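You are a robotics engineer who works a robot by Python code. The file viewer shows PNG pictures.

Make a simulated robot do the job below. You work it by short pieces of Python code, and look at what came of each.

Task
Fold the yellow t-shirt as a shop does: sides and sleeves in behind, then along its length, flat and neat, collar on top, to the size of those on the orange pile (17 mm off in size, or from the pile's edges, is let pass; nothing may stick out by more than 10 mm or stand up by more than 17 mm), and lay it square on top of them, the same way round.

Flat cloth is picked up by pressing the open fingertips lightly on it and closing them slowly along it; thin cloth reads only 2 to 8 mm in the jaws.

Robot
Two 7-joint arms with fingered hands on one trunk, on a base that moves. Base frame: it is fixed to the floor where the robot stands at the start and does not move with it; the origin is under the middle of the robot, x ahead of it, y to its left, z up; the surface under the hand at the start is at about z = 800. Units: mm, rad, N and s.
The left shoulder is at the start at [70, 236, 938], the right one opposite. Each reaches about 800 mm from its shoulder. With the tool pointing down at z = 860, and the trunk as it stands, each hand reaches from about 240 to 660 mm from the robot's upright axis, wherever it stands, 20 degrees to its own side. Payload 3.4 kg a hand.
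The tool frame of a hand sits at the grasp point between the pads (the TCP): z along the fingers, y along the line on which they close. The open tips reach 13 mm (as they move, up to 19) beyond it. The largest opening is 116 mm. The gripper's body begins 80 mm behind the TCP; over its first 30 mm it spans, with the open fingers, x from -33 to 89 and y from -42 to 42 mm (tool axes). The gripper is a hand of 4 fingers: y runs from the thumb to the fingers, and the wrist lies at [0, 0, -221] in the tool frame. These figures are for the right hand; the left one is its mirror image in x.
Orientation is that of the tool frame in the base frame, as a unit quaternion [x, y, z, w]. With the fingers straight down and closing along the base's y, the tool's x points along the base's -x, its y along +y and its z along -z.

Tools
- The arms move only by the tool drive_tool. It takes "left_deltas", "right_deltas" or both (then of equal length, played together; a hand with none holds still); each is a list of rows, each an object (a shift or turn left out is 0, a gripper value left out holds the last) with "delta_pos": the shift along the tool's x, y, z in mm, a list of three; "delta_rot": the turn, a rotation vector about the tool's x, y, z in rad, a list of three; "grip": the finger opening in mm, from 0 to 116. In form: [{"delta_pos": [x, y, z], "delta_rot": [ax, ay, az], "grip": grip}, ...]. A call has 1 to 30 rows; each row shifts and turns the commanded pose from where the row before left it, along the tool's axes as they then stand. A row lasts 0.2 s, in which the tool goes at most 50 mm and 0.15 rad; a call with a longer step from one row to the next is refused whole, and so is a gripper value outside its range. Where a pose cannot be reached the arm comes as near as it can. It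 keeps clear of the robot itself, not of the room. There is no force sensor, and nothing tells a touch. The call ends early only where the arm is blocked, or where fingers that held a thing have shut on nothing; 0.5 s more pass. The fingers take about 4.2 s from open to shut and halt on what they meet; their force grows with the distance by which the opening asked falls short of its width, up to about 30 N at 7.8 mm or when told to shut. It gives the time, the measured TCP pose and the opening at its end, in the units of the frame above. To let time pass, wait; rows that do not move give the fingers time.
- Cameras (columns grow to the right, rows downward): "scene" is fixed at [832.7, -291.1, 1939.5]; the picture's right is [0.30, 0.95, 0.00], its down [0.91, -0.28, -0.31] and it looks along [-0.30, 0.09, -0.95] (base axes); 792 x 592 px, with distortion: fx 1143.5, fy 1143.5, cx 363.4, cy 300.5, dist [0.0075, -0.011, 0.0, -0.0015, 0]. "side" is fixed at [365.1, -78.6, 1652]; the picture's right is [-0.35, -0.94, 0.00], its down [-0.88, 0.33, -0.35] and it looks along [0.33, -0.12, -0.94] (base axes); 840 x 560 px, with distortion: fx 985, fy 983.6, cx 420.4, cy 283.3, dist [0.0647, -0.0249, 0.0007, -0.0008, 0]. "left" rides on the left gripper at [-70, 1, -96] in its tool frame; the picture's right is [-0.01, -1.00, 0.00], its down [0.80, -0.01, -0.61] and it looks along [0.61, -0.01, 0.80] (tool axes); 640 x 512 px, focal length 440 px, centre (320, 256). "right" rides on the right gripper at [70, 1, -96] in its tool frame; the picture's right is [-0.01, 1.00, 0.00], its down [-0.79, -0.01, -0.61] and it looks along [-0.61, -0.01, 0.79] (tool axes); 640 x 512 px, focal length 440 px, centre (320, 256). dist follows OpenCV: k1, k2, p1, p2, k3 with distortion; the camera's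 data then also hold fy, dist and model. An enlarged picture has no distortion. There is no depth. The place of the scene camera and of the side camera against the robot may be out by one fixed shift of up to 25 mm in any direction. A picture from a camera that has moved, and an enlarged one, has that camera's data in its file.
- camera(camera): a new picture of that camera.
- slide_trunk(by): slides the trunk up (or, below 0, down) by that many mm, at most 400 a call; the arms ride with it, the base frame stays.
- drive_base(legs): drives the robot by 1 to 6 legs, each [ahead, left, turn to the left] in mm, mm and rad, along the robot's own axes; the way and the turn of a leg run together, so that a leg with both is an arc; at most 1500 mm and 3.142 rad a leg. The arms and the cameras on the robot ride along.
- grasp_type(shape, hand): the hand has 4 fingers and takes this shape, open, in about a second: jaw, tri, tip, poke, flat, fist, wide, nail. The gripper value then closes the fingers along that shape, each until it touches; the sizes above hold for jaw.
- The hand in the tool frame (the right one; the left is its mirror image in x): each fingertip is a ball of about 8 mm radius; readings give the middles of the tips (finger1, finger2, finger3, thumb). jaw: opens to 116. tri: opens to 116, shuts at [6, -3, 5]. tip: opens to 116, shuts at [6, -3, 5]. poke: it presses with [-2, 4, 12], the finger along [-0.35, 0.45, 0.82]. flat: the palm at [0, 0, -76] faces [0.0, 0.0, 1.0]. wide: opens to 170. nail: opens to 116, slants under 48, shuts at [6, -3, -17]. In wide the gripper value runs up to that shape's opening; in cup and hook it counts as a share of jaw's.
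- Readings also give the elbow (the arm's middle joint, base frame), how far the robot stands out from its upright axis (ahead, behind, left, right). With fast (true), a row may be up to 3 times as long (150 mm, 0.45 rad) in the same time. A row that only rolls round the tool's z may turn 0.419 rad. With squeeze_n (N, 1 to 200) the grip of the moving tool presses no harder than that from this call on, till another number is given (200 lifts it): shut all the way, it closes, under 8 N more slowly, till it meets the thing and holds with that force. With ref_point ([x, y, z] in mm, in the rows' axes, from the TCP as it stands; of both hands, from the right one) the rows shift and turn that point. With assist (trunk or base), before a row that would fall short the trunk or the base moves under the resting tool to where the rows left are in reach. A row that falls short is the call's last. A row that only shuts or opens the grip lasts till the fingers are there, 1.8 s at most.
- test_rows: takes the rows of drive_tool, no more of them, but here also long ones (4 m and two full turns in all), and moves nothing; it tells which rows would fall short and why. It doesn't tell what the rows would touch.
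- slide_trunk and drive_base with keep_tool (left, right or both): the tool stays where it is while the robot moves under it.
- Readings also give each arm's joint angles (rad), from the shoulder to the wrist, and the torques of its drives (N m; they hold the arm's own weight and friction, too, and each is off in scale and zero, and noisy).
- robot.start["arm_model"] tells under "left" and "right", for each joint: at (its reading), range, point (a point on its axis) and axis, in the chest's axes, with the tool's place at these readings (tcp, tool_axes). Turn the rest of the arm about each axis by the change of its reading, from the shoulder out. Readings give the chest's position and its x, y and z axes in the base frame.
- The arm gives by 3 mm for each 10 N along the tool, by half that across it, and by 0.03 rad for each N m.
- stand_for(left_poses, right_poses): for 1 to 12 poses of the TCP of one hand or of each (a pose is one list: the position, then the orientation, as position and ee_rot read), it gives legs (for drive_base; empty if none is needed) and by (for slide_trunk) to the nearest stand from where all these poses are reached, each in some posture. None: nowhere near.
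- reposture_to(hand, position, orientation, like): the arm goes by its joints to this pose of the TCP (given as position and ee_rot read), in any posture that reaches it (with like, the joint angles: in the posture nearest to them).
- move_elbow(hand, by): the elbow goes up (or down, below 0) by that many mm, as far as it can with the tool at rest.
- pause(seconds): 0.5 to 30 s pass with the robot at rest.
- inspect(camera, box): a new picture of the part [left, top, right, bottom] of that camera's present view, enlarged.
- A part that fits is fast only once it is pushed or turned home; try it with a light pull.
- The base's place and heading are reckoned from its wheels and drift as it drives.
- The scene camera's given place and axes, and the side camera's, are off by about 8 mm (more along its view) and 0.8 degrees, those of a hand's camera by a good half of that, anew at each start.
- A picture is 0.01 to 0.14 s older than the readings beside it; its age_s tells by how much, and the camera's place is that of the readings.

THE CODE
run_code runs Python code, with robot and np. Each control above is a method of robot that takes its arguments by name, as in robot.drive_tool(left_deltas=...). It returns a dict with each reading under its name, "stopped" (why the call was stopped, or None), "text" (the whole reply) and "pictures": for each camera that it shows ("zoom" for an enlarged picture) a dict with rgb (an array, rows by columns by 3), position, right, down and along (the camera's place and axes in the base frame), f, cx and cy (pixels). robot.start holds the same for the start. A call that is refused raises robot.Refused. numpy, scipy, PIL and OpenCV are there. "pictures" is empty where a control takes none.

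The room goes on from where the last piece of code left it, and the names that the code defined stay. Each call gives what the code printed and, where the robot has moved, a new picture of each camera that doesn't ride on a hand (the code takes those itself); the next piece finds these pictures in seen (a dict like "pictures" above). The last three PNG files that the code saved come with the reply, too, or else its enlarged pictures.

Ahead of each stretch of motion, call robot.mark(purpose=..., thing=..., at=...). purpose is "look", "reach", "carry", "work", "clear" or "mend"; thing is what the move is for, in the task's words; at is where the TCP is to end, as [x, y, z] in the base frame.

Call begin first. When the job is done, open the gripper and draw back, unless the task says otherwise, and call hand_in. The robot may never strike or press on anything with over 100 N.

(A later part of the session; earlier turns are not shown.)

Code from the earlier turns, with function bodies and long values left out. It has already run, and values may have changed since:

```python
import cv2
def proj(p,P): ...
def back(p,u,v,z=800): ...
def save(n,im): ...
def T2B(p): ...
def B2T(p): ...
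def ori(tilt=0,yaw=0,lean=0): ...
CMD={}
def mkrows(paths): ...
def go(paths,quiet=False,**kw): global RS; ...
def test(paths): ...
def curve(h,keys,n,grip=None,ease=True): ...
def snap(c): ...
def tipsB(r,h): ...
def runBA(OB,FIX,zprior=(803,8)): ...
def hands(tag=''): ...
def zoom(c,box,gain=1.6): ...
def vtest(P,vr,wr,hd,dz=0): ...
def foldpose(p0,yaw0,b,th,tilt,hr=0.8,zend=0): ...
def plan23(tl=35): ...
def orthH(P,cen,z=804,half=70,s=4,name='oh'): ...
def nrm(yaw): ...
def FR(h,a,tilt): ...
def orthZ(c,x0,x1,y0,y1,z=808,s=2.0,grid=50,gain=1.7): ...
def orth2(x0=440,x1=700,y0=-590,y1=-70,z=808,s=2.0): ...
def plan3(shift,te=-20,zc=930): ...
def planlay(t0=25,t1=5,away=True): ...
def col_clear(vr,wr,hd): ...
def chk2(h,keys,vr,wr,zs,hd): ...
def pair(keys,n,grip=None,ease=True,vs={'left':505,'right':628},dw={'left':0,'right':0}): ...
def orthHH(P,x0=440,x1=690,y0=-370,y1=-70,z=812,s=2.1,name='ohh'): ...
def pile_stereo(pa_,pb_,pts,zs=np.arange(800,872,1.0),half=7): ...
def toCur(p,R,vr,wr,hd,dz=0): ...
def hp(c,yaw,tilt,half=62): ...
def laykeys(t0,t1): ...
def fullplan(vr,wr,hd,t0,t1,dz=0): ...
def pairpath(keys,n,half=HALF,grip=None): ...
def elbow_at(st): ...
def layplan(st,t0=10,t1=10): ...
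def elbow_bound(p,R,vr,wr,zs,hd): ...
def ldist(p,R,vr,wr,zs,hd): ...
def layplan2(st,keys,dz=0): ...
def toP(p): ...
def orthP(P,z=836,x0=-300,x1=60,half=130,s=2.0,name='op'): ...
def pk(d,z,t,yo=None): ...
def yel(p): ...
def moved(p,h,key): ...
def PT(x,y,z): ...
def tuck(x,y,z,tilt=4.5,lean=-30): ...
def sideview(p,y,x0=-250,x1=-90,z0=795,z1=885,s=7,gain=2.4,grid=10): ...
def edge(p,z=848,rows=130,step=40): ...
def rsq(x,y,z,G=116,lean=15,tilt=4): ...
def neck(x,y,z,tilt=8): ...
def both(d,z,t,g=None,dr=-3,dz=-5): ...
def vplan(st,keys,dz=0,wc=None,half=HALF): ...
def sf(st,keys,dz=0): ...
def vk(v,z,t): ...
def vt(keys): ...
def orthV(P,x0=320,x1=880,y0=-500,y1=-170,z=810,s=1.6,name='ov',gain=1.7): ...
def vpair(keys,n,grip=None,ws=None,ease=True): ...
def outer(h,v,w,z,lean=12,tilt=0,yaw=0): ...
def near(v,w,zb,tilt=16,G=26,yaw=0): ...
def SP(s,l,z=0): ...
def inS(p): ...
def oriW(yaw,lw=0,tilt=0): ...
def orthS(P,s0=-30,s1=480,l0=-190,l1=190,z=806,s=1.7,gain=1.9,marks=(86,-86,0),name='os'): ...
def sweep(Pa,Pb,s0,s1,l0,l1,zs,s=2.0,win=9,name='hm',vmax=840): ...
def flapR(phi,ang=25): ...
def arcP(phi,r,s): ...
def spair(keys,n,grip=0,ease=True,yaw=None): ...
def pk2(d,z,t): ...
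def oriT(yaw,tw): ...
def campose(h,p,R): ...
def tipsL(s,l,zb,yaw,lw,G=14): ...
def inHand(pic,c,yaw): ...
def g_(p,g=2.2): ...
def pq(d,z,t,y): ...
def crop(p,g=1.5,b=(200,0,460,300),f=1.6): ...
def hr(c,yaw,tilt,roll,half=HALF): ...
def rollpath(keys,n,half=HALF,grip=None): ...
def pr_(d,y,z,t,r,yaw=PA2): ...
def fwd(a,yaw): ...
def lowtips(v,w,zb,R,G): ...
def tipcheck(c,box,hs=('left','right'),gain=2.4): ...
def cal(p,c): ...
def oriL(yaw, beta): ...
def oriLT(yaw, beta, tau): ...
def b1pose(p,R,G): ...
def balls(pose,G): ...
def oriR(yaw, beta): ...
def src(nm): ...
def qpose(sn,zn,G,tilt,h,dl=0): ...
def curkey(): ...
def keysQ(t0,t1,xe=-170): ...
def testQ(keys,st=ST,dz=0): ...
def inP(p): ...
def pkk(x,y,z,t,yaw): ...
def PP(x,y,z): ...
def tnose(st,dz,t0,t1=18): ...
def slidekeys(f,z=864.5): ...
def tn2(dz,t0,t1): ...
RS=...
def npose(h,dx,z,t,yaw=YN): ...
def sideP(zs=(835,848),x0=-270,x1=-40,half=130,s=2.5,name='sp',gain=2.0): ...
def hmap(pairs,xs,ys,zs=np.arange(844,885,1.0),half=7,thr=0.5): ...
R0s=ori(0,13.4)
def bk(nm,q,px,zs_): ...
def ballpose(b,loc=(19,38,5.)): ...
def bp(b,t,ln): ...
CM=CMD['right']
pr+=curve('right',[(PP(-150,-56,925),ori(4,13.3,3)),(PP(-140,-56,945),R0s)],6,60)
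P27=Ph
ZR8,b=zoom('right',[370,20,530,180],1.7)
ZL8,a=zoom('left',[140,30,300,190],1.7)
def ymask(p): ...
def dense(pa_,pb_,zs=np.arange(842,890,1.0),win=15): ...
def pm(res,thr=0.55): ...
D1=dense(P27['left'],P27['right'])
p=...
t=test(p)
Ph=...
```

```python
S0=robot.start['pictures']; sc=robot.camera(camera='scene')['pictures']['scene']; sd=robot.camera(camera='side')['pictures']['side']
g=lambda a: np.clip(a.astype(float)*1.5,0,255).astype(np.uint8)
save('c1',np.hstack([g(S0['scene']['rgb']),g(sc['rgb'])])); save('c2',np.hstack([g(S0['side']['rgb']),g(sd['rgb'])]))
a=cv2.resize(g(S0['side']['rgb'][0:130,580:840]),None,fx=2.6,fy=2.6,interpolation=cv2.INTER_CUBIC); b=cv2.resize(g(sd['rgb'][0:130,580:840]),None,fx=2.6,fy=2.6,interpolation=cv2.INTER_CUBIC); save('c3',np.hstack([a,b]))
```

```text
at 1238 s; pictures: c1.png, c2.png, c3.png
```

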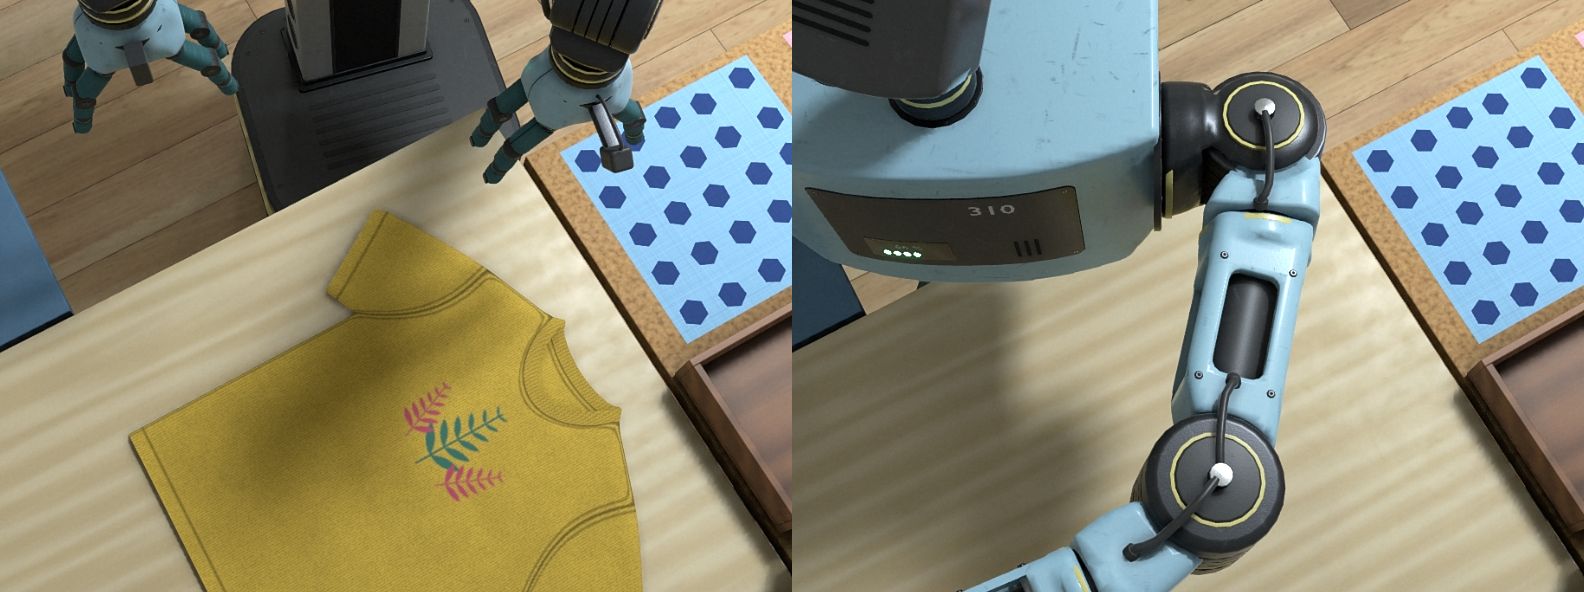

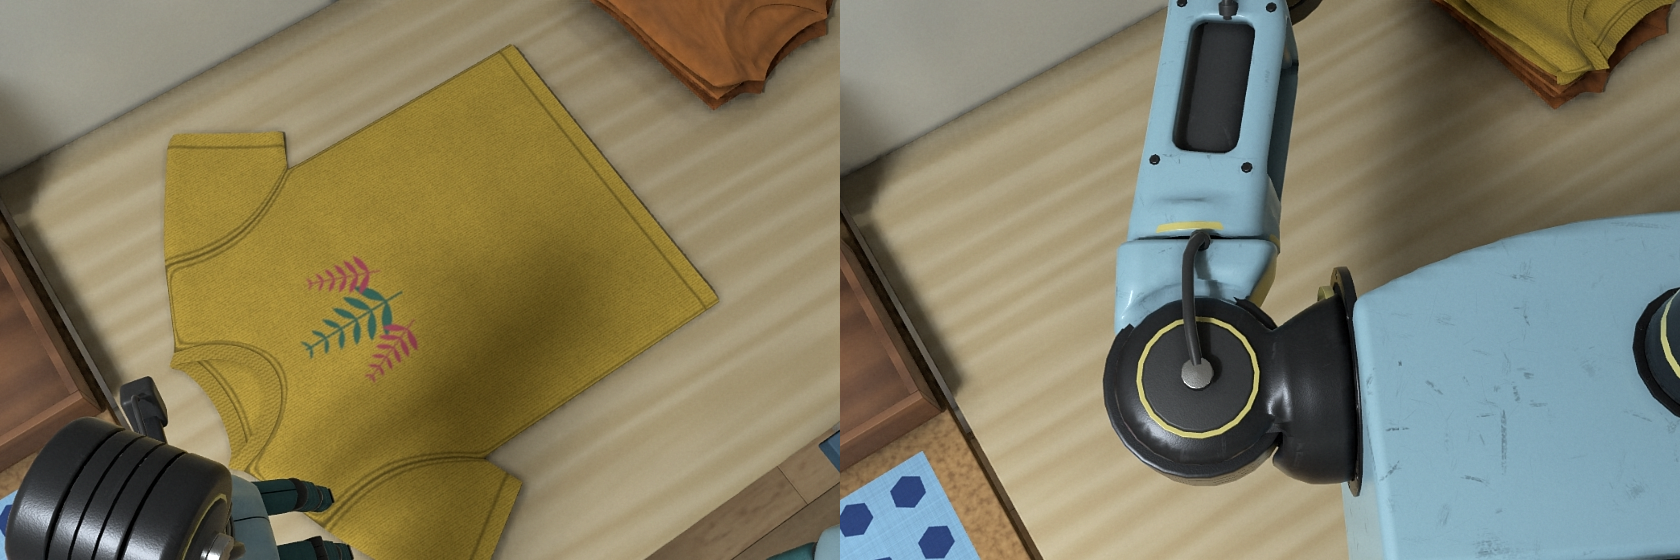

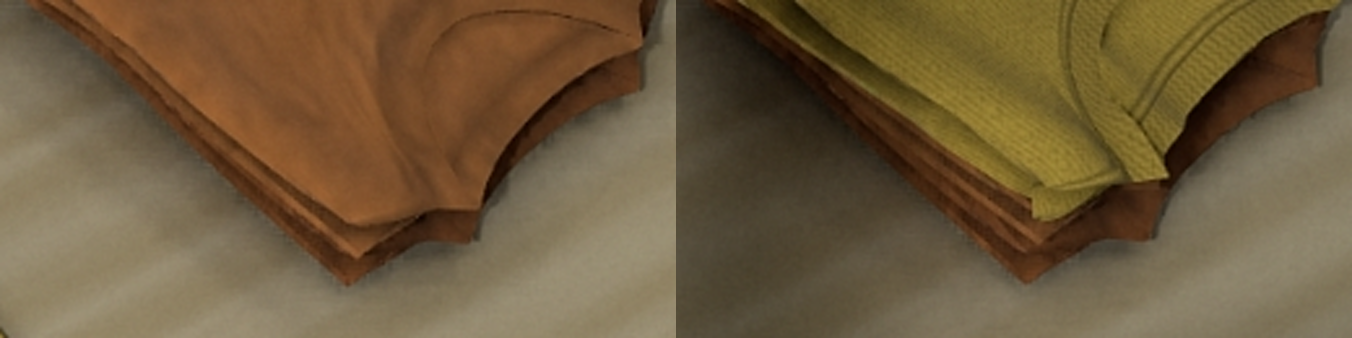

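```python
q0=toP(cal(S0['side'],'side')); q1=toP(cal(sd,'side'))
for nm,a,b,z in (('top tip L',(481,209),(1162-676,181),835),('top lower corner',(358,257),(1040-676,245),822),('bottom corner',(348,286),(1028-676,283),801)):
    A_=back(q0,580+a[0]/2.6,a[1]/2.6,z); B_=back(q1,580+b[0]/2.6,b[1]/2.6,z); print(nm,A_.round(),B_.round(),np.linalg.norm(A_-B_).round(1))
print(back(q0,580+641/2.6,48/2.6,835).round())
```

```text
top tip L [-216.   54.  835.] [-210.   44.  835.] 12.3
top lower corner [-194.   93.  822.] [-193.   87.  822.] 5.7
bottom corner [-196.   91.  801.] [-196.   89.  801.] 2.0
[-216.  -43.  835.]
at 1238 s; pictures: none, as the robot has not moved
```

Request:
hand_in()

```text
Handed in.
```

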